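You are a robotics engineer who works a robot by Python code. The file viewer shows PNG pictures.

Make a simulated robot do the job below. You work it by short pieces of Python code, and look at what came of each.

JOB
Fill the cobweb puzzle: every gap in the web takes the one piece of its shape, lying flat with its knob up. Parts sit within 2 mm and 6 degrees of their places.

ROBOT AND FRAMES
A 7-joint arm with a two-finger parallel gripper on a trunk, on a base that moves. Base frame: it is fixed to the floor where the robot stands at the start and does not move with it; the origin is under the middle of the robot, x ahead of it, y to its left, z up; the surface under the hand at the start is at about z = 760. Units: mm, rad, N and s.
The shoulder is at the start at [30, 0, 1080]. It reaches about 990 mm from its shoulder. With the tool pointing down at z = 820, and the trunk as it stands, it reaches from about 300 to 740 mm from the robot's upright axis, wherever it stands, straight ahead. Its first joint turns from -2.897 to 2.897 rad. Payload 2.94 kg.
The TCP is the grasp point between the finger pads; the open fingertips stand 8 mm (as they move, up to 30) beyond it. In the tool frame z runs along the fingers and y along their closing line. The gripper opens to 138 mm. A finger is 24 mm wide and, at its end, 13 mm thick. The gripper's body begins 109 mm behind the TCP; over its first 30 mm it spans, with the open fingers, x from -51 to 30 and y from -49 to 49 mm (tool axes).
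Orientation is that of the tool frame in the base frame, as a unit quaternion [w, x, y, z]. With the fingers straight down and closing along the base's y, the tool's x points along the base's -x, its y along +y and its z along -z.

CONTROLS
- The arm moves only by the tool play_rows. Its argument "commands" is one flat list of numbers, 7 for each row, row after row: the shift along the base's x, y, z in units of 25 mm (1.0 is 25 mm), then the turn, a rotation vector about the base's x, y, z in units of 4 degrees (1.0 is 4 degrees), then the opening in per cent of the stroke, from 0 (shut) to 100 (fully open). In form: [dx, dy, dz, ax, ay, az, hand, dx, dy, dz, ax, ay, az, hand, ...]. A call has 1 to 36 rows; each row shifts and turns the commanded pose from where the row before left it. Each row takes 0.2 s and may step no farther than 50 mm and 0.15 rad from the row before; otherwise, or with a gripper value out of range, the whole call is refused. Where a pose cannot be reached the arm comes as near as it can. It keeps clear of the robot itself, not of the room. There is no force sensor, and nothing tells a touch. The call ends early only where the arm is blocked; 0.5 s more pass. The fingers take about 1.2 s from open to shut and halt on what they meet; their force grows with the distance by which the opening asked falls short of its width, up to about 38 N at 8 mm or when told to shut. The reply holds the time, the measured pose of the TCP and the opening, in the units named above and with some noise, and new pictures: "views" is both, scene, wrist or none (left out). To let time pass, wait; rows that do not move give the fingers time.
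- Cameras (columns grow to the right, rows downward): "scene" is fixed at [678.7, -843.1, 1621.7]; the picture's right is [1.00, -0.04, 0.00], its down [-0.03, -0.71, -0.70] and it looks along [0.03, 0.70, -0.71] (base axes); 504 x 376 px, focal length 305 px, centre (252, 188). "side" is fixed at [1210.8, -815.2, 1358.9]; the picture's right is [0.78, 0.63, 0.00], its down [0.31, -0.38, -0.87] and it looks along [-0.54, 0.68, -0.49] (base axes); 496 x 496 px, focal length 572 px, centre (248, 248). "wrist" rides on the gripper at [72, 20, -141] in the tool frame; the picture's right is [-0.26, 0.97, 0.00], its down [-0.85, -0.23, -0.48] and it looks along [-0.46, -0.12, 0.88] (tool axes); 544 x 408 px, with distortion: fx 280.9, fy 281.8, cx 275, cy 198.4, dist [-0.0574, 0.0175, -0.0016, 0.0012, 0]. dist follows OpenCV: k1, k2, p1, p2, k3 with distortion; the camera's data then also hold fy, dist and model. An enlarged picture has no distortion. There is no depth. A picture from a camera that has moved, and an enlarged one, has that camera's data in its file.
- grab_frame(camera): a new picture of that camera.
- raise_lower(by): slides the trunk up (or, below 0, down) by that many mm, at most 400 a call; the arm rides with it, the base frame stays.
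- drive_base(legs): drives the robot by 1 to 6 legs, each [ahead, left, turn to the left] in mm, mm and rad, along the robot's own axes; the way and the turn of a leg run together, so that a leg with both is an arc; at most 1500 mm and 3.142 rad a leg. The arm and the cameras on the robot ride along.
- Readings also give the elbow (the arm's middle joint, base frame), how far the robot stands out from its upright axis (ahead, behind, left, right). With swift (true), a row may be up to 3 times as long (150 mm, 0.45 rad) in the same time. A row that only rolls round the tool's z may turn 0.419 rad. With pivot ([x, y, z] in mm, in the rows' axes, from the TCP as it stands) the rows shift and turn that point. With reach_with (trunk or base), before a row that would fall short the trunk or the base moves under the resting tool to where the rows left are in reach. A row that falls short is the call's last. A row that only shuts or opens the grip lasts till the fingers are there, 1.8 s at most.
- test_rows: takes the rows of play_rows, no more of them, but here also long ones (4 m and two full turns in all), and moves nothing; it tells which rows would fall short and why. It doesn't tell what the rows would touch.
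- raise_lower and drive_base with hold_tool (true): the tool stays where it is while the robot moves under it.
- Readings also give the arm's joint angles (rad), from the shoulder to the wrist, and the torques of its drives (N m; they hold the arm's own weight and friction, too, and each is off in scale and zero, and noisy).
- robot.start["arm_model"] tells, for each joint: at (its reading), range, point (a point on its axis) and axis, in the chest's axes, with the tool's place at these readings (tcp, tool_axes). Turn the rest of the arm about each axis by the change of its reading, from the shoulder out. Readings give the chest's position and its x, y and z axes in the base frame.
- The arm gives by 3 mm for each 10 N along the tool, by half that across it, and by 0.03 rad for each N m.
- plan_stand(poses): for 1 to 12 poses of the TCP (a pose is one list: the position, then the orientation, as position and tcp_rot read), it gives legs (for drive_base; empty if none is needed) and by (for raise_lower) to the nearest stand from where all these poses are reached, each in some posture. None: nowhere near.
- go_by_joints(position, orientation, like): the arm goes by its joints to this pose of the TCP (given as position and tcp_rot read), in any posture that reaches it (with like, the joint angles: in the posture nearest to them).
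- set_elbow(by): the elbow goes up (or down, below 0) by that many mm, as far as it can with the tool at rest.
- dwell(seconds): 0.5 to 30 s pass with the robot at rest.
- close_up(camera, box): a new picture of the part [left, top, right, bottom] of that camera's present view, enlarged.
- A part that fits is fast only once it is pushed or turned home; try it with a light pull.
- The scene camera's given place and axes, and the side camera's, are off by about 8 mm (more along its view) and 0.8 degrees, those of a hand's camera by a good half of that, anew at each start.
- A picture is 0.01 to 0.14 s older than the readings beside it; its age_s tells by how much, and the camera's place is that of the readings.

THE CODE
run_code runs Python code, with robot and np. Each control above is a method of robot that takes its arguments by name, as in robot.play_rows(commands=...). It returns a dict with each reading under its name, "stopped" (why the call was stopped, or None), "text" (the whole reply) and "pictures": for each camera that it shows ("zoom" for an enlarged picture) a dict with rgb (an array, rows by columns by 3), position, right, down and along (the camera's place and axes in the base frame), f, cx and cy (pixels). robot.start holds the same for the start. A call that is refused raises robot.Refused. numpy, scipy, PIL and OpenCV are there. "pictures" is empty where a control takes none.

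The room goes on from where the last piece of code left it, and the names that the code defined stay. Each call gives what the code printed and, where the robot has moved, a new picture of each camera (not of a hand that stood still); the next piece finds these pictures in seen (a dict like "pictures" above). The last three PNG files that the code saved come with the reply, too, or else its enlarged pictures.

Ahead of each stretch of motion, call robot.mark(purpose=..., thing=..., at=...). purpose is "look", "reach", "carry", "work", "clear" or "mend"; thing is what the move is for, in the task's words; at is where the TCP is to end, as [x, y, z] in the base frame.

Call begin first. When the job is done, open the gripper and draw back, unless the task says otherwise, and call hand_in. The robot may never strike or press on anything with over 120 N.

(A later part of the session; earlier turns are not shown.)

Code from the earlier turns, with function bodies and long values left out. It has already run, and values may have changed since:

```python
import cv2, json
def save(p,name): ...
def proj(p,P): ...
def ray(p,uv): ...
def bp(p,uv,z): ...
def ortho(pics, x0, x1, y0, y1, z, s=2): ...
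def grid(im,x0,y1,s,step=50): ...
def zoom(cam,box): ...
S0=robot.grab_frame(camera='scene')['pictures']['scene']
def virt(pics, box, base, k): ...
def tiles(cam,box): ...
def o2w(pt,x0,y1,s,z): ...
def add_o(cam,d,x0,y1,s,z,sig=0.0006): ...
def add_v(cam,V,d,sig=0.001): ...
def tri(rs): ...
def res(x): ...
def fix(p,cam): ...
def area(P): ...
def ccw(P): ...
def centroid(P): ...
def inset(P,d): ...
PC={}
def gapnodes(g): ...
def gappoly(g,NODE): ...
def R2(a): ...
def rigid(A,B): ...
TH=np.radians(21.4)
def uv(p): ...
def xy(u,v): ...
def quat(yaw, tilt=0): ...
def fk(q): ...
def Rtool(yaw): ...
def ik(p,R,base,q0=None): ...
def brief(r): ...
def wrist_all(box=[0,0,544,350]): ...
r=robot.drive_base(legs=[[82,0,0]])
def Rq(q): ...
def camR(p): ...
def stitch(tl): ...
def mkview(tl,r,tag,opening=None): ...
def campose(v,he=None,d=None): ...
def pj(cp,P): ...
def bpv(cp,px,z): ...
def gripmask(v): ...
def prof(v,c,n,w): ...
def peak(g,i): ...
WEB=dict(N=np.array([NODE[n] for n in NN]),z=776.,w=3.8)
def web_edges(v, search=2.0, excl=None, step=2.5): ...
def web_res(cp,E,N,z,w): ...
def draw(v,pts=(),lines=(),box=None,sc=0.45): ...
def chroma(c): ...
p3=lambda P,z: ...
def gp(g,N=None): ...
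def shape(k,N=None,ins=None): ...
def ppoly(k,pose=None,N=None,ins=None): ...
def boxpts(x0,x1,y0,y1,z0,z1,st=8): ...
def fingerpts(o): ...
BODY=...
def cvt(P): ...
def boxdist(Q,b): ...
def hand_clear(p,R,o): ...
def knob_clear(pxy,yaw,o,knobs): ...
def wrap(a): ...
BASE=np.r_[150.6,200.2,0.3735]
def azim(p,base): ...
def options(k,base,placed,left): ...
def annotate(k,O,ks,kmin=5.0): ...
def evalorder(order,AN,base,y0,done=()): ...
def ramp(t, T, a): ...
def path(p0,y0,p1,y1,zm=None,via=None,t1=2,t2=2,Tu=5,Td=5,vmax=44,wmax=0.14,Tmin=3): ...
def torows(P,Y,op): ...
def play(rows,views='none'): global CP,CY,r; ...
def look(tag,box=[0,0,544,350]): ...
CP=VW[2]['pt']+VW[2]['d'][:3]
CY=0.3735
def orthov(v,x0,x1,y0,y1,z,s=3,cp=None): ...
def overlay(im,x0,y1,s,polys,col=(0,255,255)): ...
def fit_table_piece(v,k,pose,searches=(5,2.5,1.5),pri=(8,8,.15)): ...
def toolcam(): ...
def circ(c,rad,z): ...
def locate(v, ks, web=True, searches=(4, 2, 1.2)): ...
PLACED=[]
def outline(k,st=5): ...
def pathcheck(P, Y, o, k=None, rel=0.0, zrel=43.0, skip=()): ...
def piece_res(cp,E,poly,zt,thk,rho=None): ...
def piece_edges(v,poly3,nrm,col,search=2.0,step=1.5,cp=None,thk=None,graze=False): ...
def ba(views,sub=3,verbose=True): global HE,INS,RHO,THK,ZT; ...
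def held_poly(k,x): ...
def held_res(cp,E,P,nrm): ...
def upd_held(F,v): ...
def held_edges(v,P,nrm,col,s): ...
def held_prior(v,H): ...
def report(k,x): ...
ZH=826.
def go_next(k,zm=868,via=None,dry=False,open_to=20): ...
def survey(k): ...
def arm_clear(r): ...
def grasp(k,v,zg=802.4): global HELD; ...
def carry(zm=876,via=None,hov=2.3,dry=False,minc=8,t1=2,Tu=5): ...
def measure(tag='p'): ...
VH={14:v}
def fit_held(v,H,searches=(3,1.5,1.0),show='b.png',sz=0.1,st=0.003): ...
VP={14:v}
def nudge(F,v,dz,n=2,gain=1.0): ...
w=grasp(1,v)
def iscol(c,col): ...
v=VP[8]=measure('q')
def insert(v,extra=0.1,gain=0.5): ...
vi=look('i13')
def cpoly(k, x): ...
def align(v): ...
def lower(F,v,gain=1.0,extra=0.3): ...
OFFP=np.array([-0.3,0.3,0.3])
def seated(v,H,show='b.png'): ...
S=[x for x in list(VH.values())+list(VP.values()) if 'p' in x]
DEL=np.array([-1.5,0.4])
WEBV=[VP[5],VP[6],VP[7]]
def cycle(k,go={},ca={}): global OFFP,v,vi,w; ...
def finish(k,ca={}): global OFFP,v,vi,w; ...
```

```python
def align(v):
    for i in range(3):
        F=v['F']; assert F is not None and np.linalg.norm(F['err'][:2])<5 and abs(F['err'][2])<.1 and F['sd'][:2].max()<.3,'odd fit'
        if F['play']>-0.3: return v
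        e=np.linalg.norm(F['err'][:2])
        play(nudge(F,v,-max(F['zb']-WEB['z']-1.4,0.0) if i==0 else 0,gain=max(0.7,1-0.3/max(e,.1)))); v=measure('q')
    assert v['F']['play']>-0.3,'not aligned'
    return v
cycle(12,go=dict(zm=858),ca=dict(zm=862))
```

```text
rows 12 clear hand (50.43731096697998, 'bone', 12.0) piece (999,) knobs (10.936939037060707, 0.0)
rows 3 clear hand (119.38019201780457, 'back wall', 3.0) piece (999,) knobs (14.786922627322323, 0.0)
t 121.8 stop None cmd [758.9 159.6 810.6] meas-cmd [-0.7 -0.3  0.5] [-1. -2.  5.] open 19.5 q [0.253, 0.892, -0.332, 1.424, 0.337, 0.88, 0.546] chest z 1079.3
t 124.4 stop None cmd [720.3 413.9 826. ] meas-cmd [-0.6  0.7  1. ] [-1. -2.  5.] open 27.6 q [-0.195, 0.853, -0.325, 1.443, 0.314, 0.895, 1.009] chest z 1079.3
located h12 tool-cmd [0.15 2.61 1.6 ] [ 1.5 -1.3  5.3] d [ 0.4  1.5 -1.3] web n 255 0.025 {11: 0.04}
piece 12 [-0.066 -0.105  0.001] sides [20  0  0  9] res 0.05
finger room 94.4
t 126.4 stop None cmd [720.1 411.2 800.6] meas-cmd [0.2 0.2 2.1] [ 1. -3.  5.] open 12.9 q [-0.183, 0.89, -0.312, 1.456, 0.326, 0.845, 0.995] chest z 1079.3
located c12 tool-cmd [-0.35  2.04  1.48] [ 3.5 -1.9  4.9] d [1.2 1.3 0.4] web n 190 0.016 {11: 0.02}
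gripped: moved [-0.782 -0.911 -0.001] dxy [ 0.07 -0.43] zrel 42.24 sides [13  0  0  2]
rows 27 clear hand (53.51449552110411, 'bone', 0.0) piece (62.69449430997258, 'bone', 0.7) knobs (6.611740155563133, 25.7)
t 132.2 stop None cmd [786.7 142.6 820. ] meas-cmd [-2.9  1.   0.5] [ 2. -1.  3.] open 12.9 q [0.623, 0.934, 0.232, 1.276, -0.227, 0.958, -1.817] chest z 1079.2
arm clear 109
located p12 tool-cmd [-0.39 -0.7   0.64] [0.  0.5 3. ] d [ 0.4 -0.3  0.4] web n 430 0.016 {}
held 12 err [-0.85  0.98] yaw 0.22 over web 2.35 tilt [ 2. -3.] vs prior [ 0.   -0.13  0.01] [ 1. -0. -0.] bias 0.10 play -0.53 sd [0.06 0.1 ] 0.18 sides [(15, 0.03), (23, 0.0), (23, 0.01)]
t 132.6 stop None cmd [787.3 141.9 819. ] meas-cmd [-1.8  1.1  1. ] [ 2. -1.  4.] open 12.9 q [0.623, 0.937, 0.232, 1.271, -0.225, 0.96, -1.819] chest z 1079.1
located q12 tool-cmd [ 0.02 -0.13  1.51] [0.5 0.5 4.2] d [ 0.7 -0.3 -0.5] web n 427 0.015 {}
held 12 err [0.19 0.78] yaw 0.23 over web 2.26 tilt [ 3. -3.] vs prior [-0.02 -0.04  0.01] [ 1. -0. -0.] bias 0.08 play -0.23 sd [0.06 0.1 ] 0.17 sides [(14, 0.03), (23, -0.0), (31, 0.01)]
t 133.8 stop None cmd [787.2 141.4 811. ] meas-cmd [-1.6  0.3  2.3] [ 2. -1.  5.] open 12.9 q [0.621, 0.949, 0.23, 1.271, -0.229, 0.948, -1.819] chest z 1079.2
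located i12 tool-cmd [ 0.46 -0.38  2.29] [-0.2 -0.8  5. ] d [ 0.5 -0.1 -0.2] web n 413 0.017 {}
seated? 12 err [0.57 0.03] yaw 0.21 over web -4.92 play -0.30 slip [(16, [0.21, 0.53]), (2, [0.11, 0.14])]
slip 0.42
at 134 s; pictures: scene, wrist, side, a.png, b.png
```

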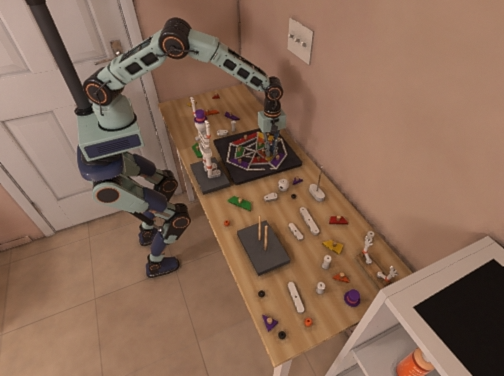

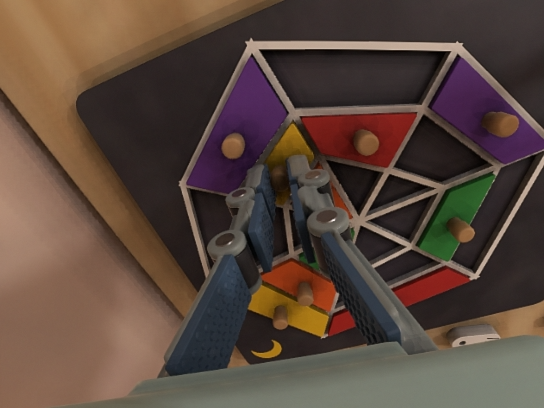

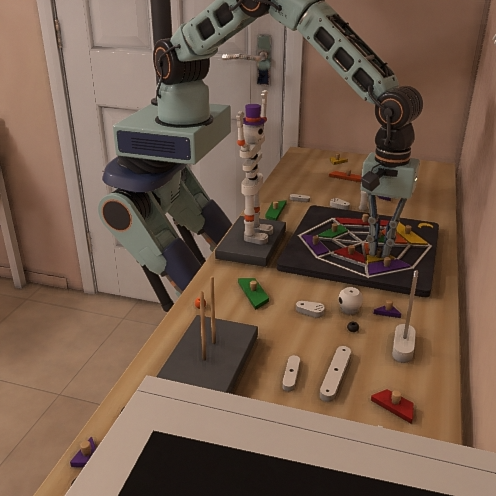

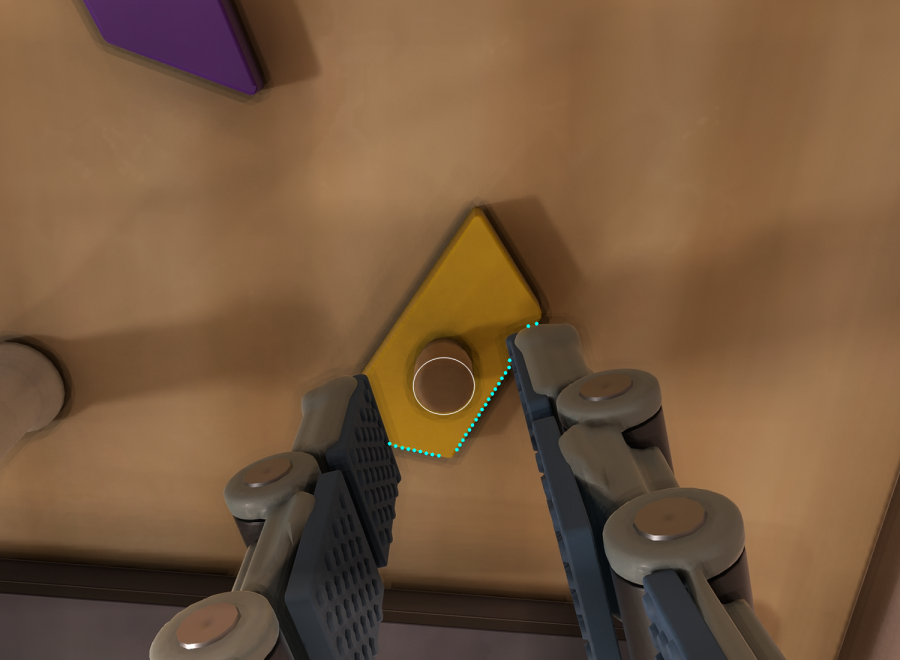

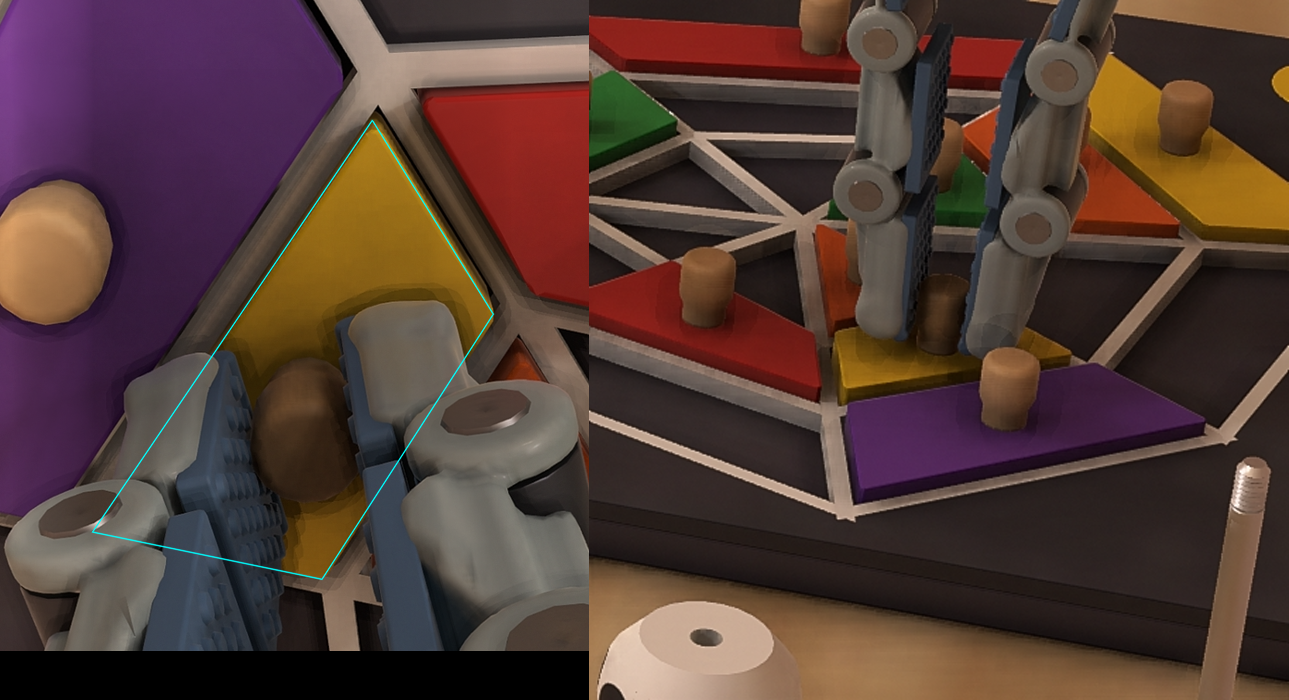

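```python
cycle(9)
```

```text
rows 17 clear hand (28.5, 'bone', 9.3) piece (999,) knobs (7.582735080546982, 0.0)
rows 3 clear hand (109.18537747218477, 'back wall', 0.0) piece (999,) knobs (7.560694918348448, 0.0)
t 134.5 stop None cmd [787.2 141.4 811. ] meas-cmd [-0.6 -0.4 -0. ] [3. 0. 5.] open 19.6 q [0.623, 0.951, 0.23, 1.269, -0.229, 0.946, -1.819] chest z 1079.1
t 138.3 stop None cmd [501.6 513.8 826. ] meas-cmd [-1.3  0.3  0.7] [ 2. -1.  4.] open 27.4 q [-0.145, 0.565, 0.283, 1.998, -0.265, 0.609, -0.826] chest z 1079.1
located h9 tool-cmd [-0.17 -0.81  1.1 ] [ 0.7 -4.   3.8] d [ 0.3 -0.2  0.4] web n 0 0.000 {2: 0.04, 11: 0.07}
piece 9 [-0.11   0.02   0.001] sides [25 17 71 17] res 0.03
finger room 87.3
t 140.3 stop None cmd [501.7 514.6 801.1] meas-cmd [-1.1  1.5  0.9] [ 2. -1.  4.] open 12.5 q [-0.168, 0.621, 0.26, 1.998, -0.29, 0.552, -0.803] chest z 1079.1
located c9 tool-cmd [-0.48 -0.84 -0.05] [ 1.4 -3.1  5.1] d [ 1.3 -0.7  0.7] web n 0 0.000 {2: 0.06, 4: 0.12, 11: 0.06}
gripped: moved [ 0.269 -0.578 -0.002] dxy [-0.67 -0.43] zrel 41.22 sides [ 11  25 106  25]
rows 21 clear hand (48.76080960749878, 'skel hand L', 16.3) piece (32.32035074040317, 'bone', 9.0) knobs (9.142161908533435, 18.7)
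t 144.8 stop None cmd [628.5 181.7 818.9] meas-cmd [-1.2  1.1  1.5] [-4. -2.  6.] open 12.5 q [0.295, 0.583, -0.171, 1.969, 0.157, 0.599, -0.103] chest z 1079.2
arm clear 64
located p9 tool-cmd [-1.26  1.11  1.57] [-5.3  0.   6.4] d [ 1.2  0.8 -0.2] web n 426 0.017 {}
held 9 err [ 0.04 -0.24] yaw 0.36 over web 3.29 tilt [-2.  0.] vs prior [-0.02 -0.04  0.01] [-0. -0. -0.] bias 0.12 play -0.06 sd [0.06 0.06] 0.07 sides [(10, 0.02), (25, 0.01), (106, 0.0), (25, 0.0)]
t 146.1 stop None cmd [628.5 181.9 810. ] meas-cmd [-1.3  1.2  1.1] [-0. -2.  2.] open 12.5 q [0.302, 0.602, -0.164, 1.969, 0.168, 0.581, -0.106] chest z 1079.2
located i9 tool-cmd [-1.27  1.98  1.91] [-0.6  0.5  2.3] d [ 1.2  1.7 -0.3] web n 420 0.019 {}
seated? 9 err [-0.02  0.97] yaw 0.02 over web -5.38 play -0.03 slip [(10, [0.07, 0.1]), (25, [0.02, 0.05]), (25, [0.25, 0.27])]
slip 0.26
at 146 s; pictures: scene, wrist, side, a.png, b.png
```

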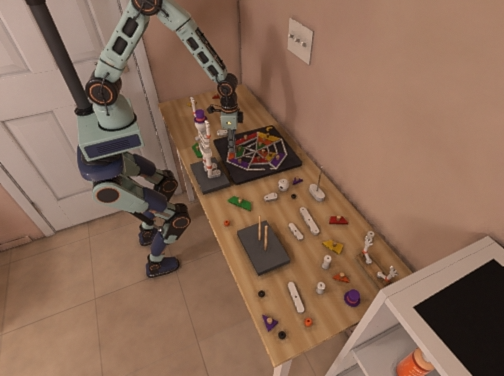

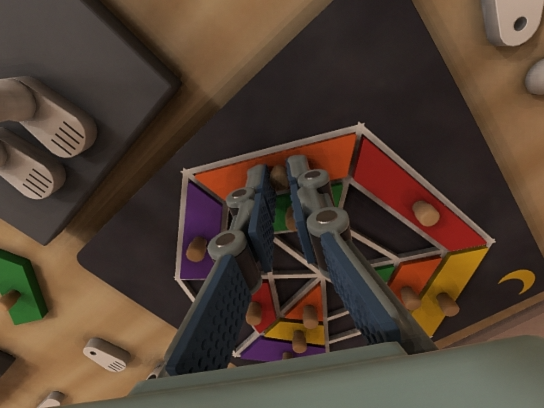

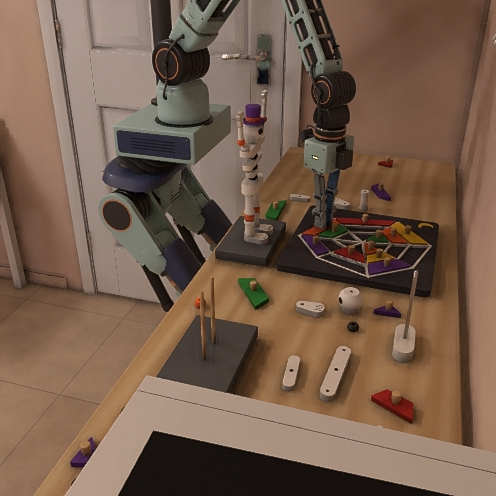

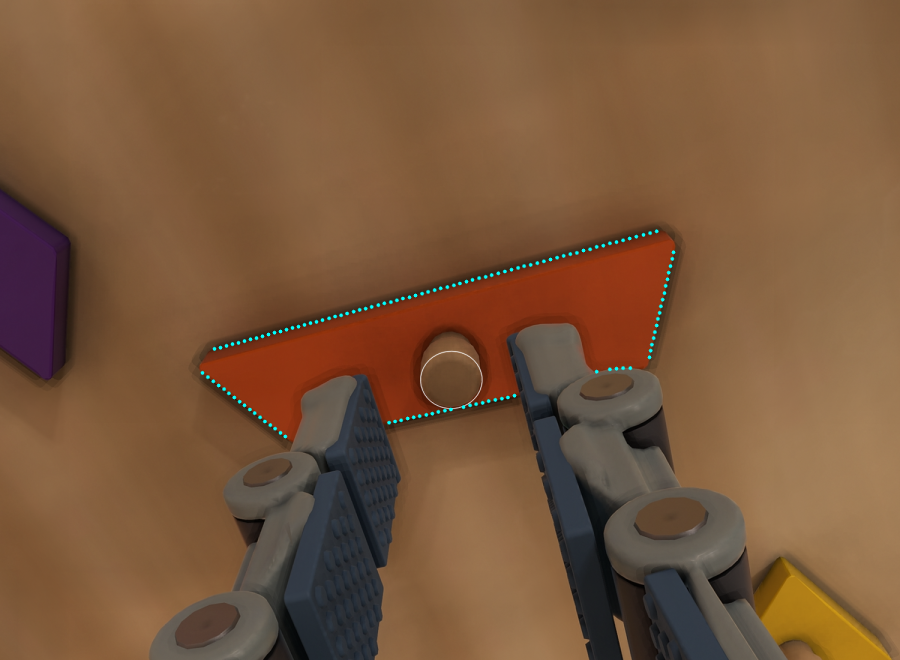

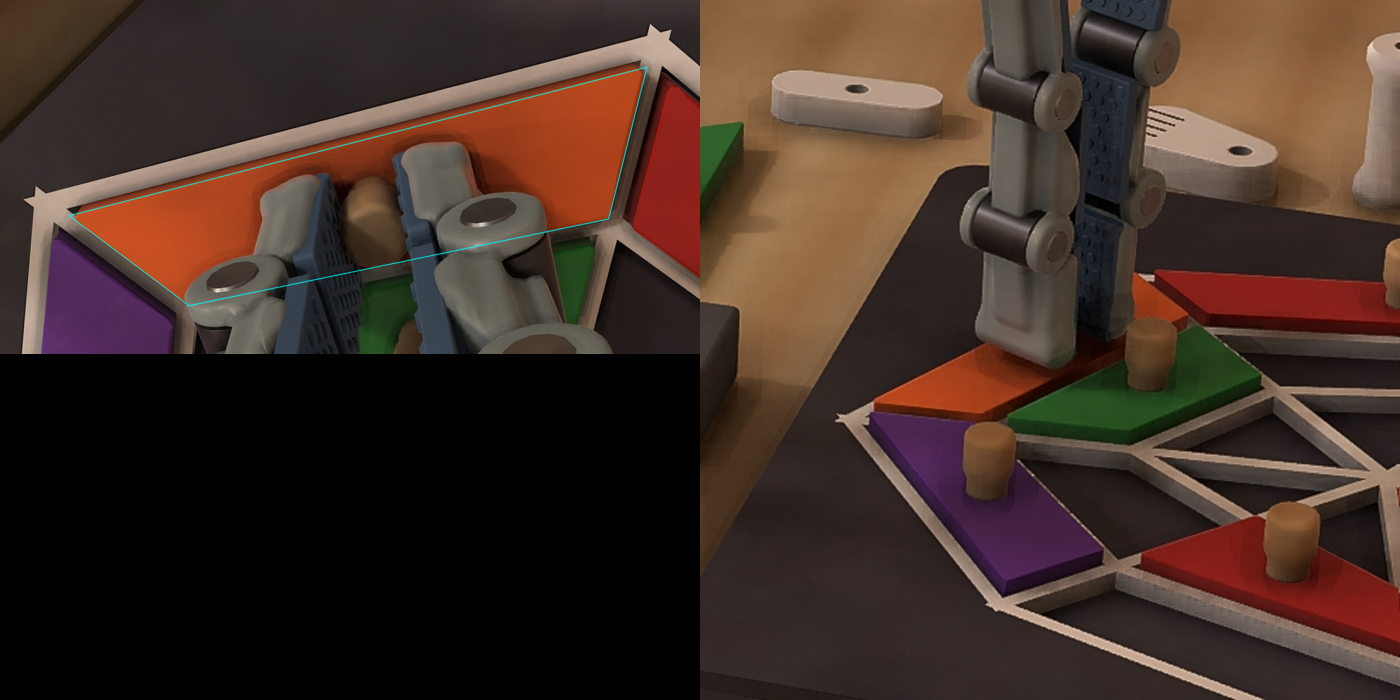

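```python
cycle(4)
```

```text
rows 17 clear hand (48.22923723786084, 'left wall', 16.0) piece (999,) knobs (13.462912017836247, 17.0)
rows 3 clear hand (49.836117604730234, 'skel hand L', 0.7) piece (999,) knobs (12.096216010729105, 0.0)
t 146.7 stop None cmd [628.5 181.9 810. ] meas-cmd [-0.6  0.7  0.9] [-0. -2.  2.] open 19.5 q [0.302, 0.604, -0.164, 1.97, 0.168, 0.579, -0.106] chest z 1079.1
t 150.7 stop None cmd [412.3 603.1 826. ] meas-cmd [-3.6  0.9  3.4] [-0. -2.  3.] open 27.5 q [-0.712, 0.571, -0.058, 1.946, 0.049, 0.627, 1.098] chest z 1079.1
located h4 tool-cmd [-2.99  1.77  3.19] [ 0.4 -0.5  4.1] d [1.6 0.7 0.7] web n 0 0.000 {2: 0.09, 11: 0.04}
piece 4 [ 0.009 -0.004 -0.002] sides [22] res 0.01
finger room 113.4
t 152.7 stop None cmd [415.3 601.3 799. ] meas-cmd [-0.9  0.6  1.5] [-2. -2.  3.] open 12.6 q [-0.698, 0.632, -0.052, 1.948, 0.054, 0.562, 1.082] chest z 1079.1
located c4 tool-cmd [-1.85  0.94  1.5 ] [-1.9 -1.7  3.6] d [1.3 1.1 0.3] web n 0 0.000 {2: 0.11}
gripped: moved [ 0.314 -0.452  0.   ] dxy [-0.86  0.3 ] zrel 40.67 sides [4]
rows 20 clear hand (36.5, 'bone', 11.3) piece (25.325738636398796, 'bone', 11.0) knobs (8.289229811894804, 17.7)
t 157.2 stop None cmd [717.9 210.9 818.4] meas-cmd [-1.   1.1 -0.2] [-2.  4.  3.] open 12.6 q [0.288, 0.757, -0.117, 1.618, 0.112, 0.773, -0.257] chest z 1079.3
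arm clear 125
located p4 tool-cmd [-1.11  1.24  0.81] [-2.5  3.7  2.7] d [0.9 0.6 0.2] web n 396 0.016 {}
held 4 err [-0.08 -0.76] yaw 0.16 over web 2.52 tilt [-1.  6.] vs prior [-0.15 -0.92  0.01] [ 0.  0. -0.] bias 0.09 play 0.15 sd [0.1  0.09] 0.32 sides [(4, 0.06), (14, 0.01), (14, 0.01)]
t 158.6 stop None cmd [717.9 211.4 810.2] meas-cmd [-1.6  0.2  0.5] [-2.  4.  2.] open 12.6 q [0.288, 0.77, -0.115, 1.623, 0.113, 0.756, -0.257] chest z 1079.3
located i4 tool-cmd [-1.89  1.22  1.22] [-2.6  2.5  3. ] d [1.  0.5 0. ] web n 402 0.020 {}
seated? 4 err [-0.76 -0.34] yaw 0.12 over web -5.30 play 0.08 slip [(4, [0.05, 0.12])]
slip 9.00
at 159 s; pictures: scene, wrist, side, a.png, b.png
```

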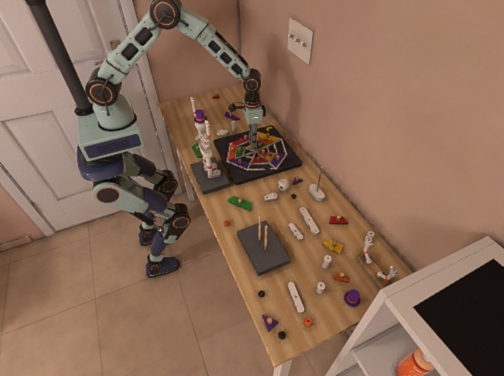

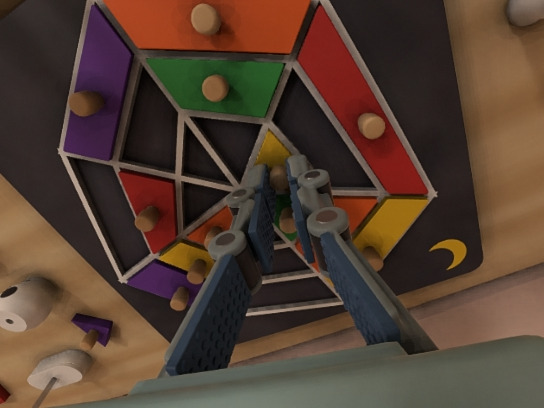

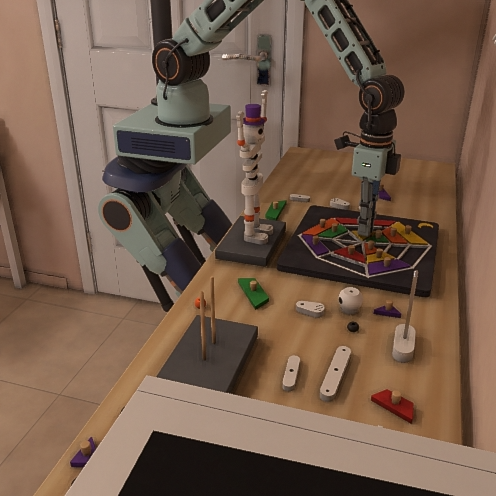

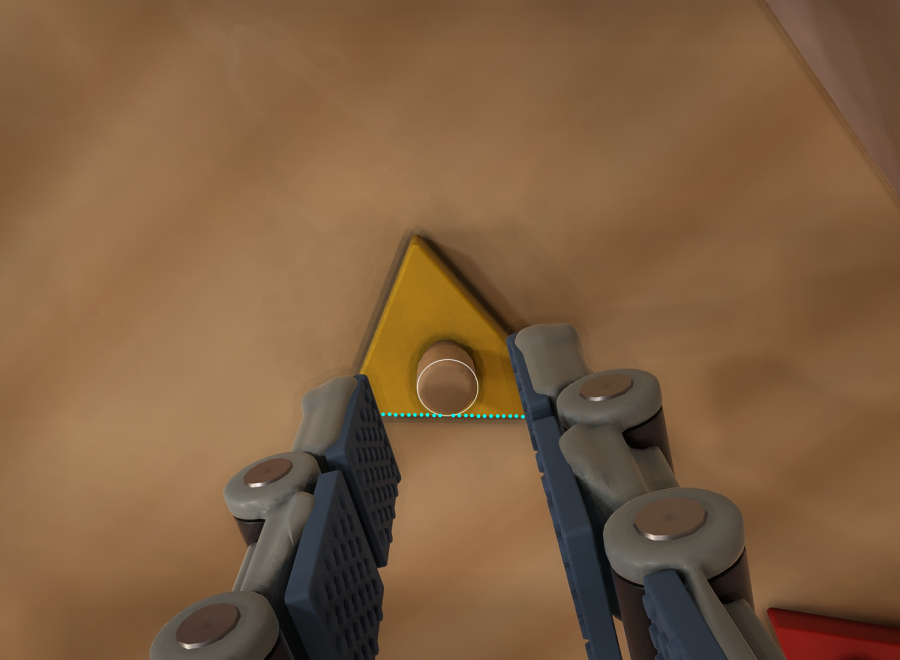

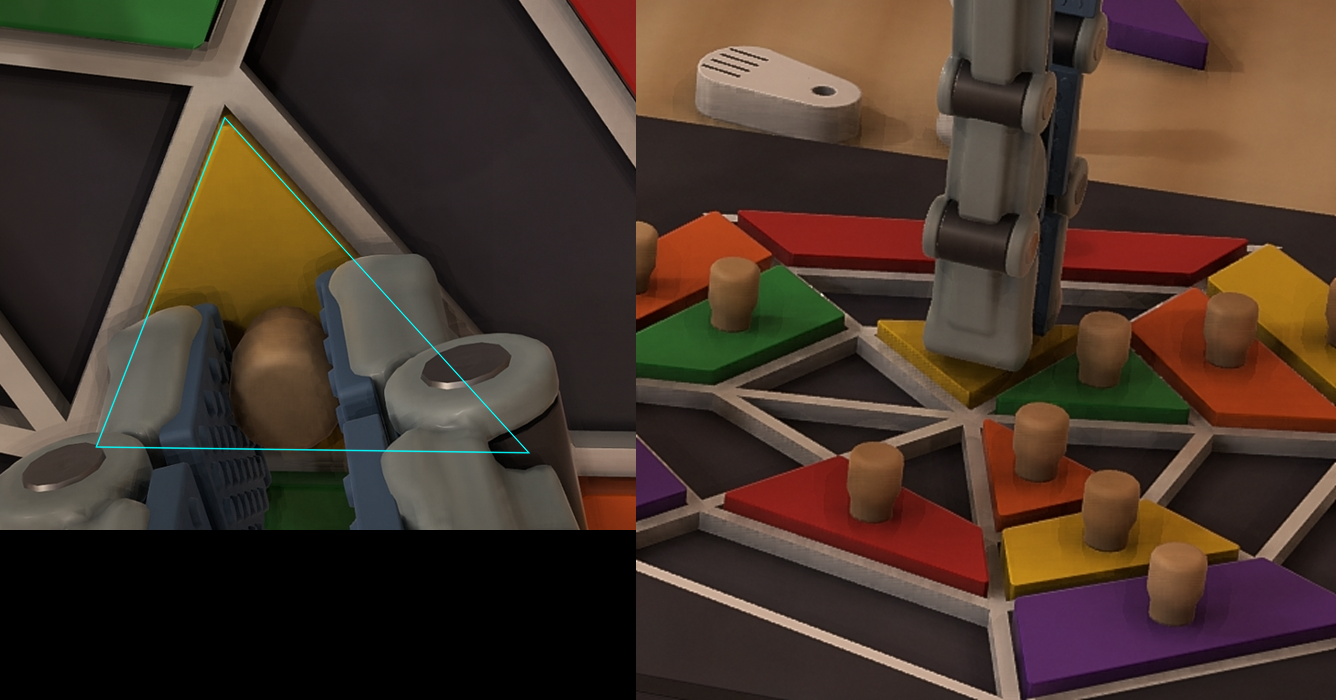

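```python
vi['F']['slip']=0.12
cycle(11)
```

```text
rows 13 clear hand (27.27040095778908, 'bone', 8.7) piece (999,) knobs (13.46291201783626, 13.0)
rows 3 clear hand (115.03516151503784, 'skel body', 0.0) piece (999,) knobs (12.532360378360721, 0.0)
t 159.2 stop None cmd [717.9 211.4 810.2] meas-cmd [-1.6  0.3  0.4] [-0.  4.  4.] open 19.8 q [0.29, 0.771, -0.115, 1.621, 0.113, 0.757, -0.258] chest z 1079.3
t 162.2 stop None cmd [619.  475.8 826. ] meas-cmd [-1.5  1.6  2.8] [-2.  2.  5.] open 27.4 q [-0.244, 0.688, -0.103, 1.721, 0.094, 0.74, 0.36] chest z 1079.3
located h11 tool-cmd [-0.6   1.08  2.42] [-1.9  2.5  4.2] d [0.2 1.8 0.7] web n 213 0.013 {}
piece 11 [ 0.095  0.095 -0.   ] sides [ 0  0 48] res 0.02
finger room 178.2
t 164.0 stop None cmd [619.7 474.8 799.8] meas-cmd [-1.5  1.9  0.5] [-2.  2.  5.] open 13.0 q [-0.239, 0.74, -0.096, 1.724, 0.101, 0.684, 0.354] chest z 1079.3
located c11 tool-cmd [-1.45  1.75  0.92] [-1.6  1.8  4.7] d [-0.2  0.3 -0.2] web n 135 0.021 {}
gripped: moved [ 1.363 -1.145  0.001] dxy [ 2.   -2.05] zrel 40.86 sides [ 0  0 40 27]
rows 17 clear hand (36.5, 'bone', 7.3) piece (25.143803238647365, 'bone', 7.0) knobs (6.191525880507577, 15.7)
t 167.8 stop None cmd [698.5 239.2 818.6] meas-cmd [0.1 2.  1.4] [0. 0. 2.] open 13.0 q [0.442, 0.719, 0.166, 1.698, -0.162, 0.737, -1.293] chest z 1079.3
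arm clear 120
located p11 tool-cmd [-0.07 -0.16  1.63] [-1.   1.3  3.1] d [ 1.6 -1.2  0. ] web n 272 0.010 {}
held 11 err [-1.37 -1.14] yaw -0.10 over web 3.34 tilt [1. 3.] vs prior [-1.66 -1.19  0.01] [-5. -1.  0.] bias 0.14 play -0.72 sd [0.07 0.07] 0.11 sides [(28, 0.01), (43, 0.01), (16, 0.01)]
t 168.7 stop None cmd [699.6 240.2 816.6] meas-cmd [-0.9  0.5  1.3] [ 1. -1. -2.] open 13.0 q [0.44, 0.726, 0.166, 1.695, -0.162, 0.735, -1.29] chest z 1079.3
located q11 tool-cmd [-0.41 -0.07  1.66] [-0.6  0.6 -0.9] d [ 1.3 -1.8  0.3] web n 270 0.012 {}
held 11 err [-0.58 -0.12] yaw 0.15 over web 1.43 tilt [2. 2.] vs prior [-0.04 -0.04  0.  ] [ 4.  0. -0.] bias 0.07 play -0.14 sd [0.06 0.06] 0.11 sides [(30, 0.01), (42, 0.0), (27, 0.0)]
t 170.0 stop None cmd [699.9 240.2 809.5] meas-cmd [-0.9  1.1  1.4] [ 1. -1.  1.] open 13.0 q [0.438, 0.738, 0.164, 1.691, -0.166, 0.724, -1.288] chest z 1079.4
located i11 tool-cmd [ 0.2  -0.16  2.34] [-0.6  0.2  2.2] d [ 1.  -1.7 -0.6] web n 270 0.012 {}
seated? 11 err [ 0.39 -0.13] yaw 0.14 over web -5.03 play 0.12 slip [(42, [0.09, 0.16])]
slip 0.10
at 170 s; pictures: scene, wrist, side, a.png, b.png
```

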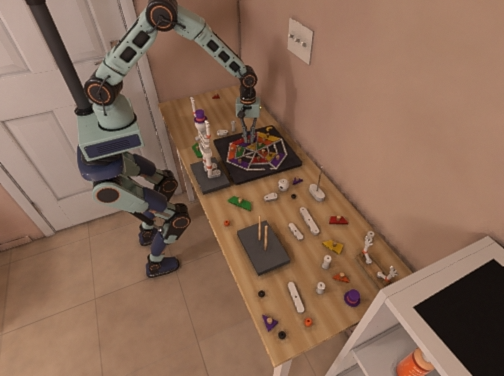

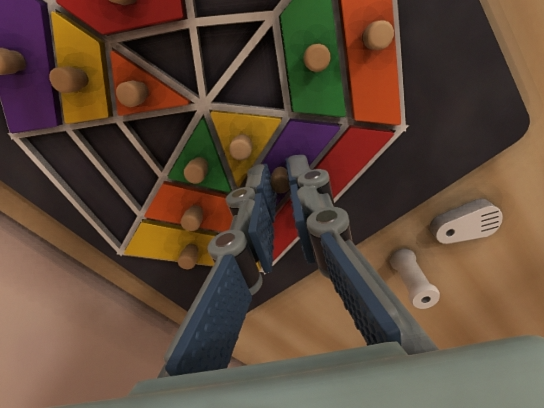

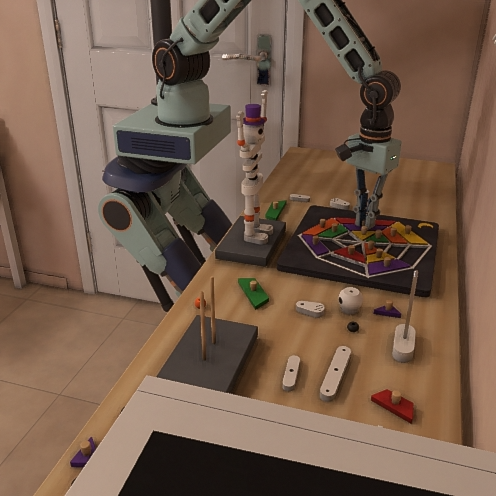

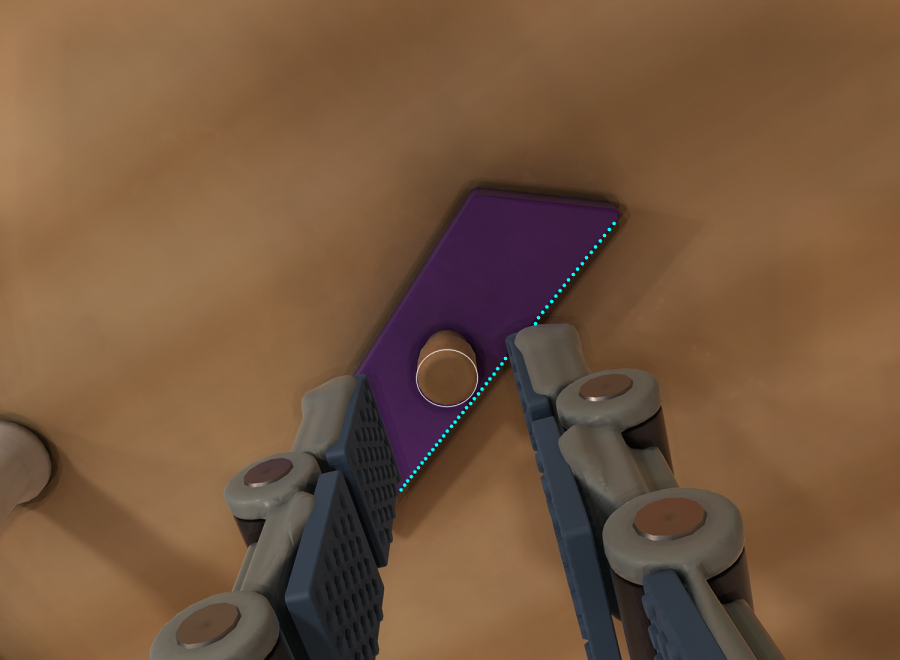

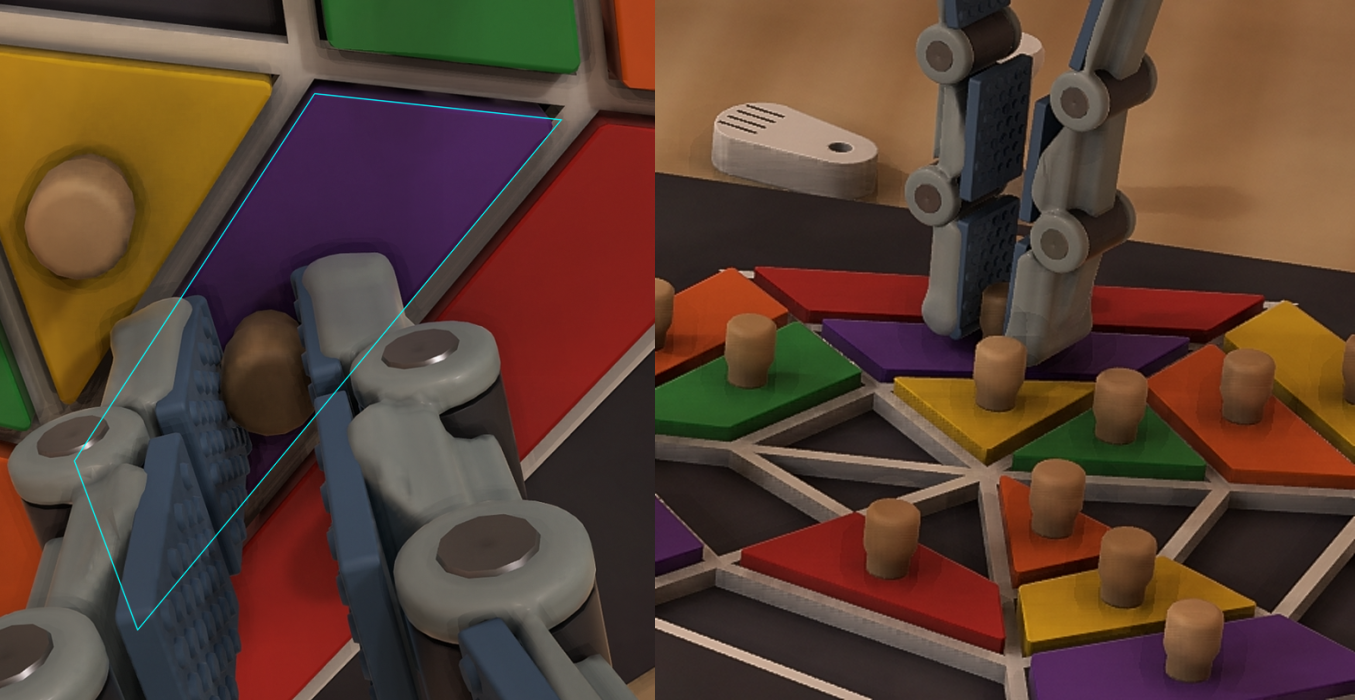

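```python
rs_=np.random.RandomState(0).randn(300,3); rs_/=np.linalg.norm(rs_,axis=1)[:,None]
BODY=np.vstack([BODY,rs_*55+[0,0,-272]])
def quiet(f,*a,**k):
    import io,contextlib
    with contextlib.redirect_stdout(io.StringIO()): return f(*a,**k)
k=15; s=PC[k]['pose'][:2]; d=PC[k]['dest']; tn=wrap(-PC[k]['pose'][2])
for gd in (-15,0,10,25,40,54):
    g_=TH+np.radians(gd); out=[]
    for via in (xy(610,50),xy(610,80)):
        P,Y=path(CP,CY,np.r_[s,ZH],g_,zm=850,via=via,t1=2,t2=1); out.append(np.round(quiet(pathcheck,P,Y,28,skip=(11,))[0]))
    for via in (xy(670,-10),xy(690,10)):
        P,Y=path(np.r_[s,801],g_,np.r_[d,819],g_+tn,zm=856,via=via,t1=2,t2=3,Td=6,vmax=42); out.append(np.round(quiet(pathcheck,P,Y,13,k,PC[k]['pose'][2]-g_,42)).tolist()+[len(P)])
    print(gd,out,'knobs at gap %.1f'%knob_clear(d,g_+tn,20,[PC[j]['dest'] for j in PLACED+[11]]),hand_clear(np.r_[s,801],Rtool(g_),28))
k=2; O=options(2,BASE,PLACED+[11,15],[2])
for o in O:
    if o[2]>25 and o[3]>25 and o[5]>4: print(np.degrees(o[:2]-TH).round(),o[2:].round(),end='; ')
```

```text
-15 [26.0, 26.0, [24.0, 39.0, 11.0, 22], [24.0, 26.0, 11.0, 22]] knobs at gap 12.5 (24.10217308675741, 'skel hand L')
0 [28.0, 28.0, [24.0, 39.0, 11.0, 22], [24.0, 26.0, 11.0, 22]] knobs at gap 15.7 (24.194698950671, 'skel hand L')
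10 [26.0, 26.0, [24.0, 39.0, 11.0, 22], [24.0, 26.0, 11.0, 22]] knobs at gap 16.6 (24.14958956936539, 'skel hand L')
25 [22.0, 22.0, [22.0, 39.0, 11.0, 22], [22.0, 26.0, 11.0, 22]] knobs at gap 15.9 (23.69770000948619, 'skel hand L')
40 [23.0, 23.0, [23.0, 39.0, 11.0, 22], [23.0, 26.0, 11.0, 22]] knobs at gap 12.8 (24.155941609823316, 'skel hand L')
54 [16.0, 28.0, [24.0, 39.0, 8.0, 22], [24.0, 26.0, 8.0, 22]] knobs at gap 7.9 (24.111674420859188, 'skel hand L')
[-124.   23.] [28. 65. 99.  6.]; [-29. 118.] [ 25. 108.  99.   7.]; [-24. 123.] [ 31. 107.  99.   7.]; [-19. 128.] [ 38. 105.  99.   7.]; [  36. -177.] [ 44. 118.  99.  13.]; [  41. -172.] [ 43. 118.  99.  12.]; [  46. -167.] [ 43. 118.  99.  10.]; [  51. -162.] [ 43. 116.  99.   8.]; [  56. -157.] [ 44. 112.  99.   6.]; [  61. -152.] [ 45. 109.  99.   5.]; [  86. -127.] [ 59. 101.  99.   4.]; [  91. -122.] [ 59. 101.  99.   5.]; [  96. -117.] [ 58. 102.  99.   5.]; [ 101. -112.] [ 54. 104.  99.   6.]; [ 106. -107.] [ 51. 106.  99.   5.]; [ 111. -102.] [ 48. 108.  99.   5.]; [116. -97.] [ 46. 109.  99.   4.]; [141. -72.] [ 43. 108.  99.   5.]; [146. -67.] [ 44. 108.  99.   6.]; [151. -62.] [ 46. 108.  99.   7.]; [156. -57.] [ 48. 109.  99.   7.]; [161. -52.] [ 50. 109.  99.   7.]; [166. -47.] [ 53. 110.  99.   7.]; [171. -42.] [ 57. 112.  99.   6.]; [176. -37.] [ 59. 108.  99.   5.]; [181. -32.] [ 59. 101.  99.   4.]; [186. -27.] [59. 94. 99.  4.];
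at 170 s; pictures: none, as the robot has not moved
```

```python
PC[15]['g']=TH+np.radians(8); PC[15]['tn']=tn; WEBV.append(vi)
v=go_next(15,zm=850,via=xy(610,55)); VH[15]=v; print('arm',arm_clear(r))
za=zoom('side',[200,40,330,170]); zb=zoom('scene',[150,60,260,142]); save(np.hstack([za['rgb'],cv2.copyMakeBorder(zb['rgb'],0,496-zb['rgb'].shape[0],0,0,0)]),'b.png')
```

```text
rows 14 clear hand (27.08740648832245, 'skel hand L', 13.0) piece (999,) knobs (6.23127006771245, 2.3)
rows 3 clear hand (95.76694092305372, 'bone', 0.0) piece (999,) knobs (6.211080568146294, 2.3)
t 170.6 stop None cmd [699.9 240.2 809.5] meas-cmd [-0.4  2.3  1. ] [0. 0. 1.] open 19.9 q [0.438, 0.74, 0.164, 1.693, -0.166, 0.723, -1.288] chest z 1079.3
t 173.8 stop None cmd [474.1 213.8 826. ] meas-cmd [-2.3  1.2  1.1] [ 2. -1.  3.] open 27.5 q [0.328, 0.3, -0.038, 2.48, 0.04, 0.363, -0.546] chest z 1079.3
located h15 tool-cmd [-1.1   1.12  0.73] [2.1 1.4 4. ] d [ 1.2  0.2 -0.8] web n 262 0.015 {}
piece 15 [ 0.086 -0.042  0.001] sides [49 18 35] res 0.07
arm 27
at 174 s; pictures: scene, wrist, side, a.png, b.png
```

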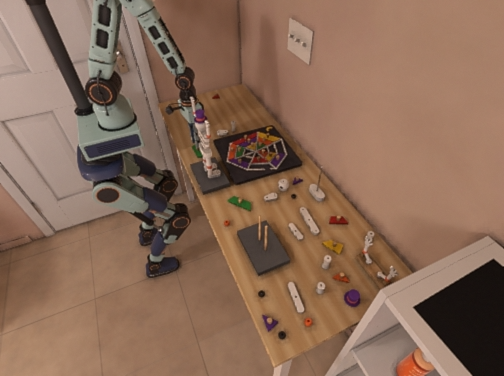

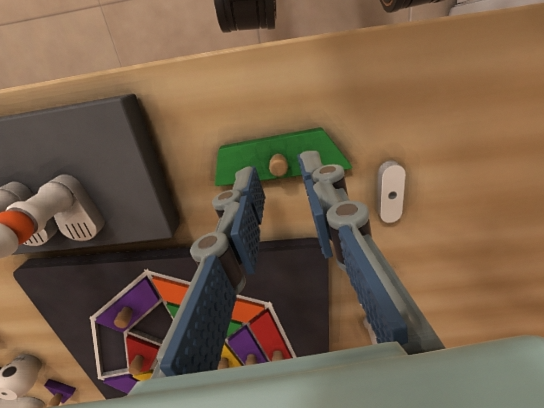

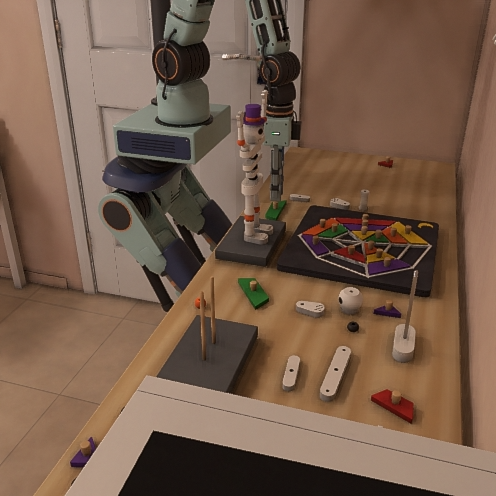

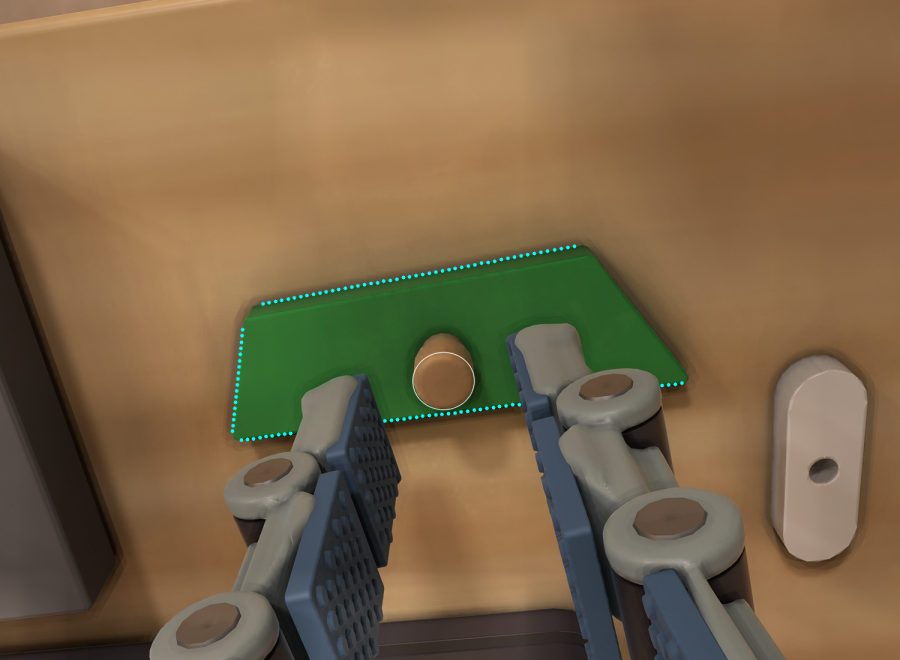

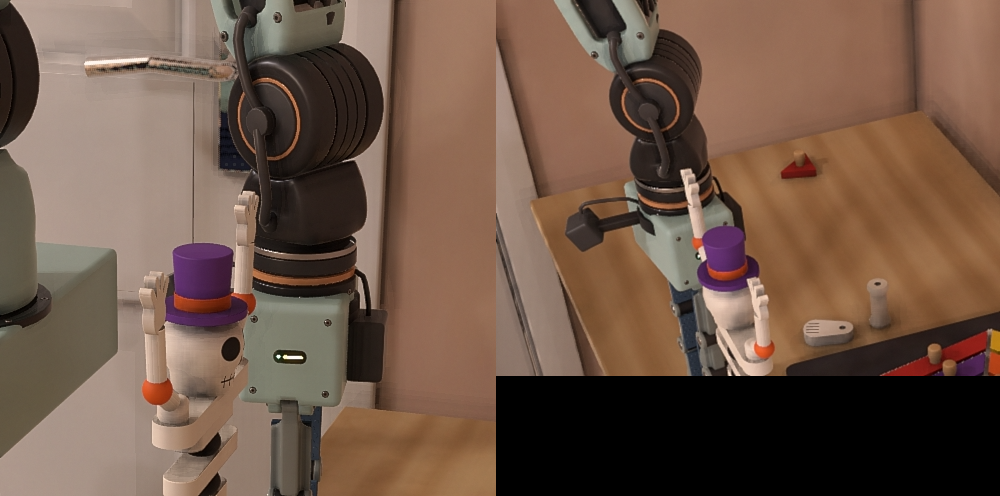

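```python
def finish(k,ca={}):
    global v,w,vi,OFFP
    w=grasp(k,v); S=WEBV[-3:]+[w]
    OFFP=np.r_[np.mean([(x['p']-x['CP'])[:2]-R2(x['CY'])@DEL for x in S],0)+R2(PC[k]['g']+PC[k]['tn'])@DEL,1.1]
    v=carry(**ca); VP[k]=v; WEBV.append(v); v=align(v); vi=insert(v,0.7,0.6)
finish(15,dict(zm=857,via=xy(676,-3)))
```

```text
finger room 329.2
t 175.9 stop None cmd [475.3 212.6 801.5] meas-cmd [-0.5  0.7  0.4] [ 2. -1.  3.] open 12.7 q [0.344, 0.386, -0.028, 2.477, 0.047, 0.279, -0.559] chest z 1079.3
located c15 tool-cmd [-1.02  0.59  0.46] [1.8 2.  3. ] d [ 0.5 -0.5  0.3] web n 164 0.013 {}
gripped: moved [ 0.629 -0.751  0.001] dxy [ 0.36 -0.47] zrel 42.09 sides [73 26 35]
rows 21 clear hand (22.803465888047597, 'skel hand L', 0.0) piece (37.01015350836801, 'stand', 0.3) knobs (13.491373552955295, 17.7)
t 180.8 stop None cmd [744.   80.6 819.3] meas-cmd [-0.1  1.7  1. ] [0. 0. 5.] open 12.7 q [0.319, 0.89, -0.44, 1.436, 0.433, 0.911, 0.934] chest z 1079.3
arm clear 98
located p15 tool-cmd [0.62 3.36 1.16] [ 1.  -0.3  1.8] d [3.2 1.1 0.2] web n 218 0.011 {}
held 15 err [-0.08  0.59] yaw 0.08 over web 2.30 tilt [-1.  5.] vs prior [-0.03 -0.06 -0.06] [-0. -1.  3.] bias 0.11 play 0.12 sd [0.08 0.06] 0.11 sides [(73, 0.04), (20, -0.07), (39, 0.01), (34, -0.15)]
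t 182.0 stop None cmd [744.1  80.2 811.3] meas-cmd [-2.5  2.4  1.8] [-1. -4.  2.] open 12.7 q [0.323, 0.901, -0.435, 1.443, 0.438, 0.894, 0.929] chest z 1079.3
located i15 tool-cmd [-0.17  3.37  1.68] [ 1.5 -2.7  2.3] d [3.6 0.6 0.8] web n 229 0.013 {}
seated? 15 err [-0.69  0.27] yaw 0.10 over web -5.12 play 0.01 slip [(9, [0.04, 0.07]), (20, [0.07, 0.09])]
slip 0.08
at 182 s; pictures: scene, wrist, side, b.png
```

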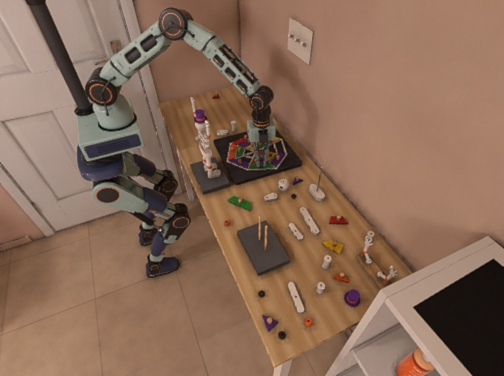

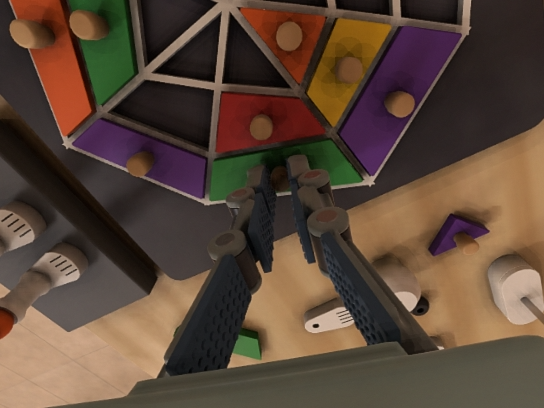

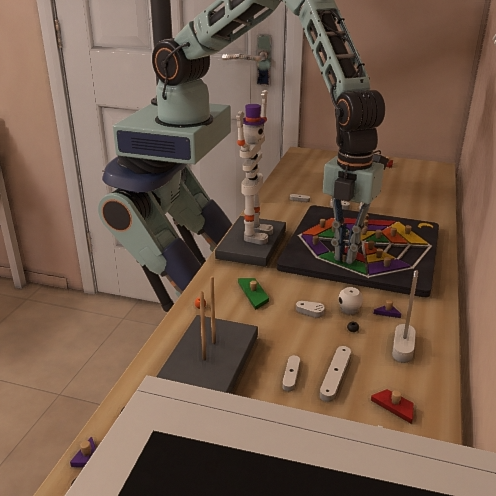

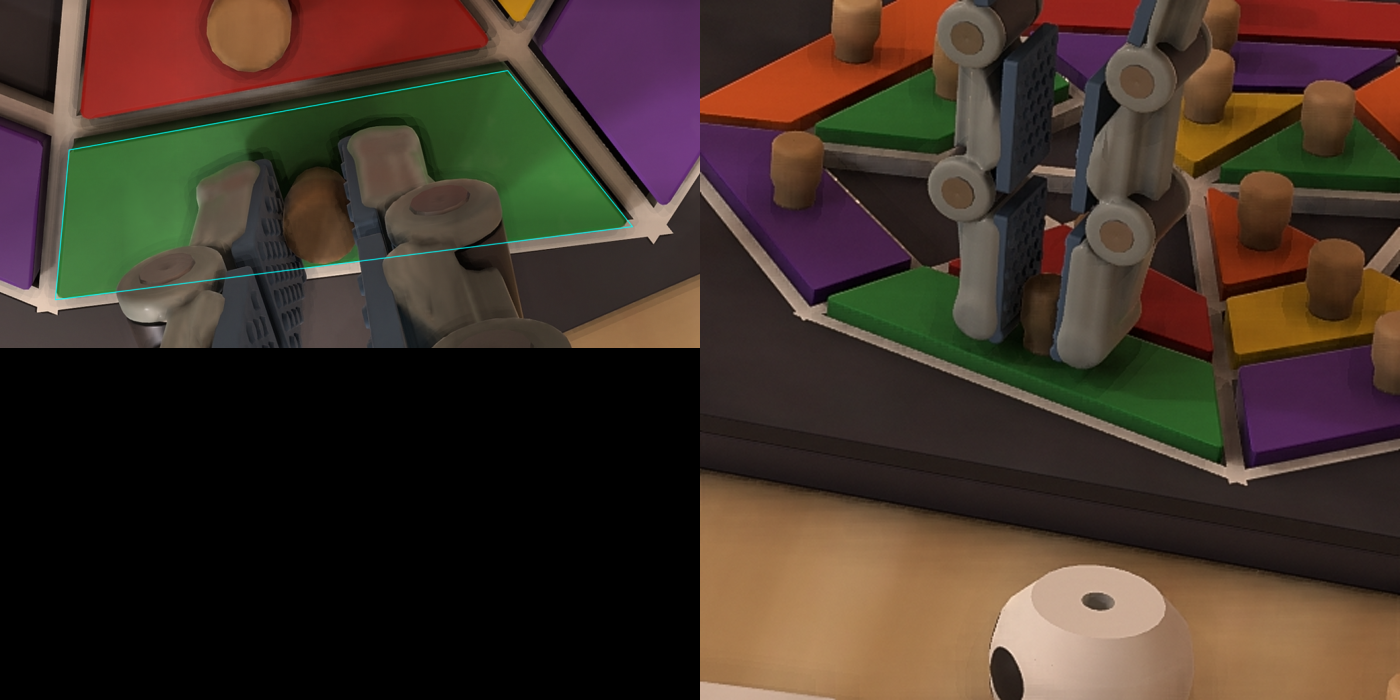

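```python
S=[x for x in list(VH.values())+list(VP.values())+WEBV if 'p' in x and len(x['E'])>150]; S=list({id(x):x for x in S}.values())
A=np.vstack([np.c_[R2(x['CY']),np.eye(2)] for x in S])
cP=np.linalg.lstsq(A,np.concatenate([x['d'][:2] for x in S]),rcond=None)[0]; cQ=np.linalg.lstsq(A,np.concatenate([(x['p']-x['r']['position'])[:2] for x in S]),rcond=None)[0]
cR=np.linalg.lstsq(A,np.concatenate([x['d'][3:5] for x in S]),rcond=None)[0]
print(len(S),cP.round(2),cQ.round(2),(cR*1e3).round(2),np.mean([x['d'][[2,5]] for x in S],0),np.std([x['d'][2] for x in S]),np.mean([x['p'][2]-x['r']['position'][2] for x in S]),np.std([x['p'][2]-x['r']['position'][2] for x in S]))
bx=[255,165,420,345]; VS3=fix(virt(tiles('scene',bx),bx,S0,6),'scene'); save(VS3,'a.png')
```

```text
23 [-0.9   0.61  1.67  0.39] [-1.55  0.23  1.6   0.2 ] [-0.08 -0.08  0.05  0.33] [-0.24282298  0.00004981] 0.5605017807379257 0.34049956144656335 0.48826822300743294
at 182 s; pictures: a.png
```

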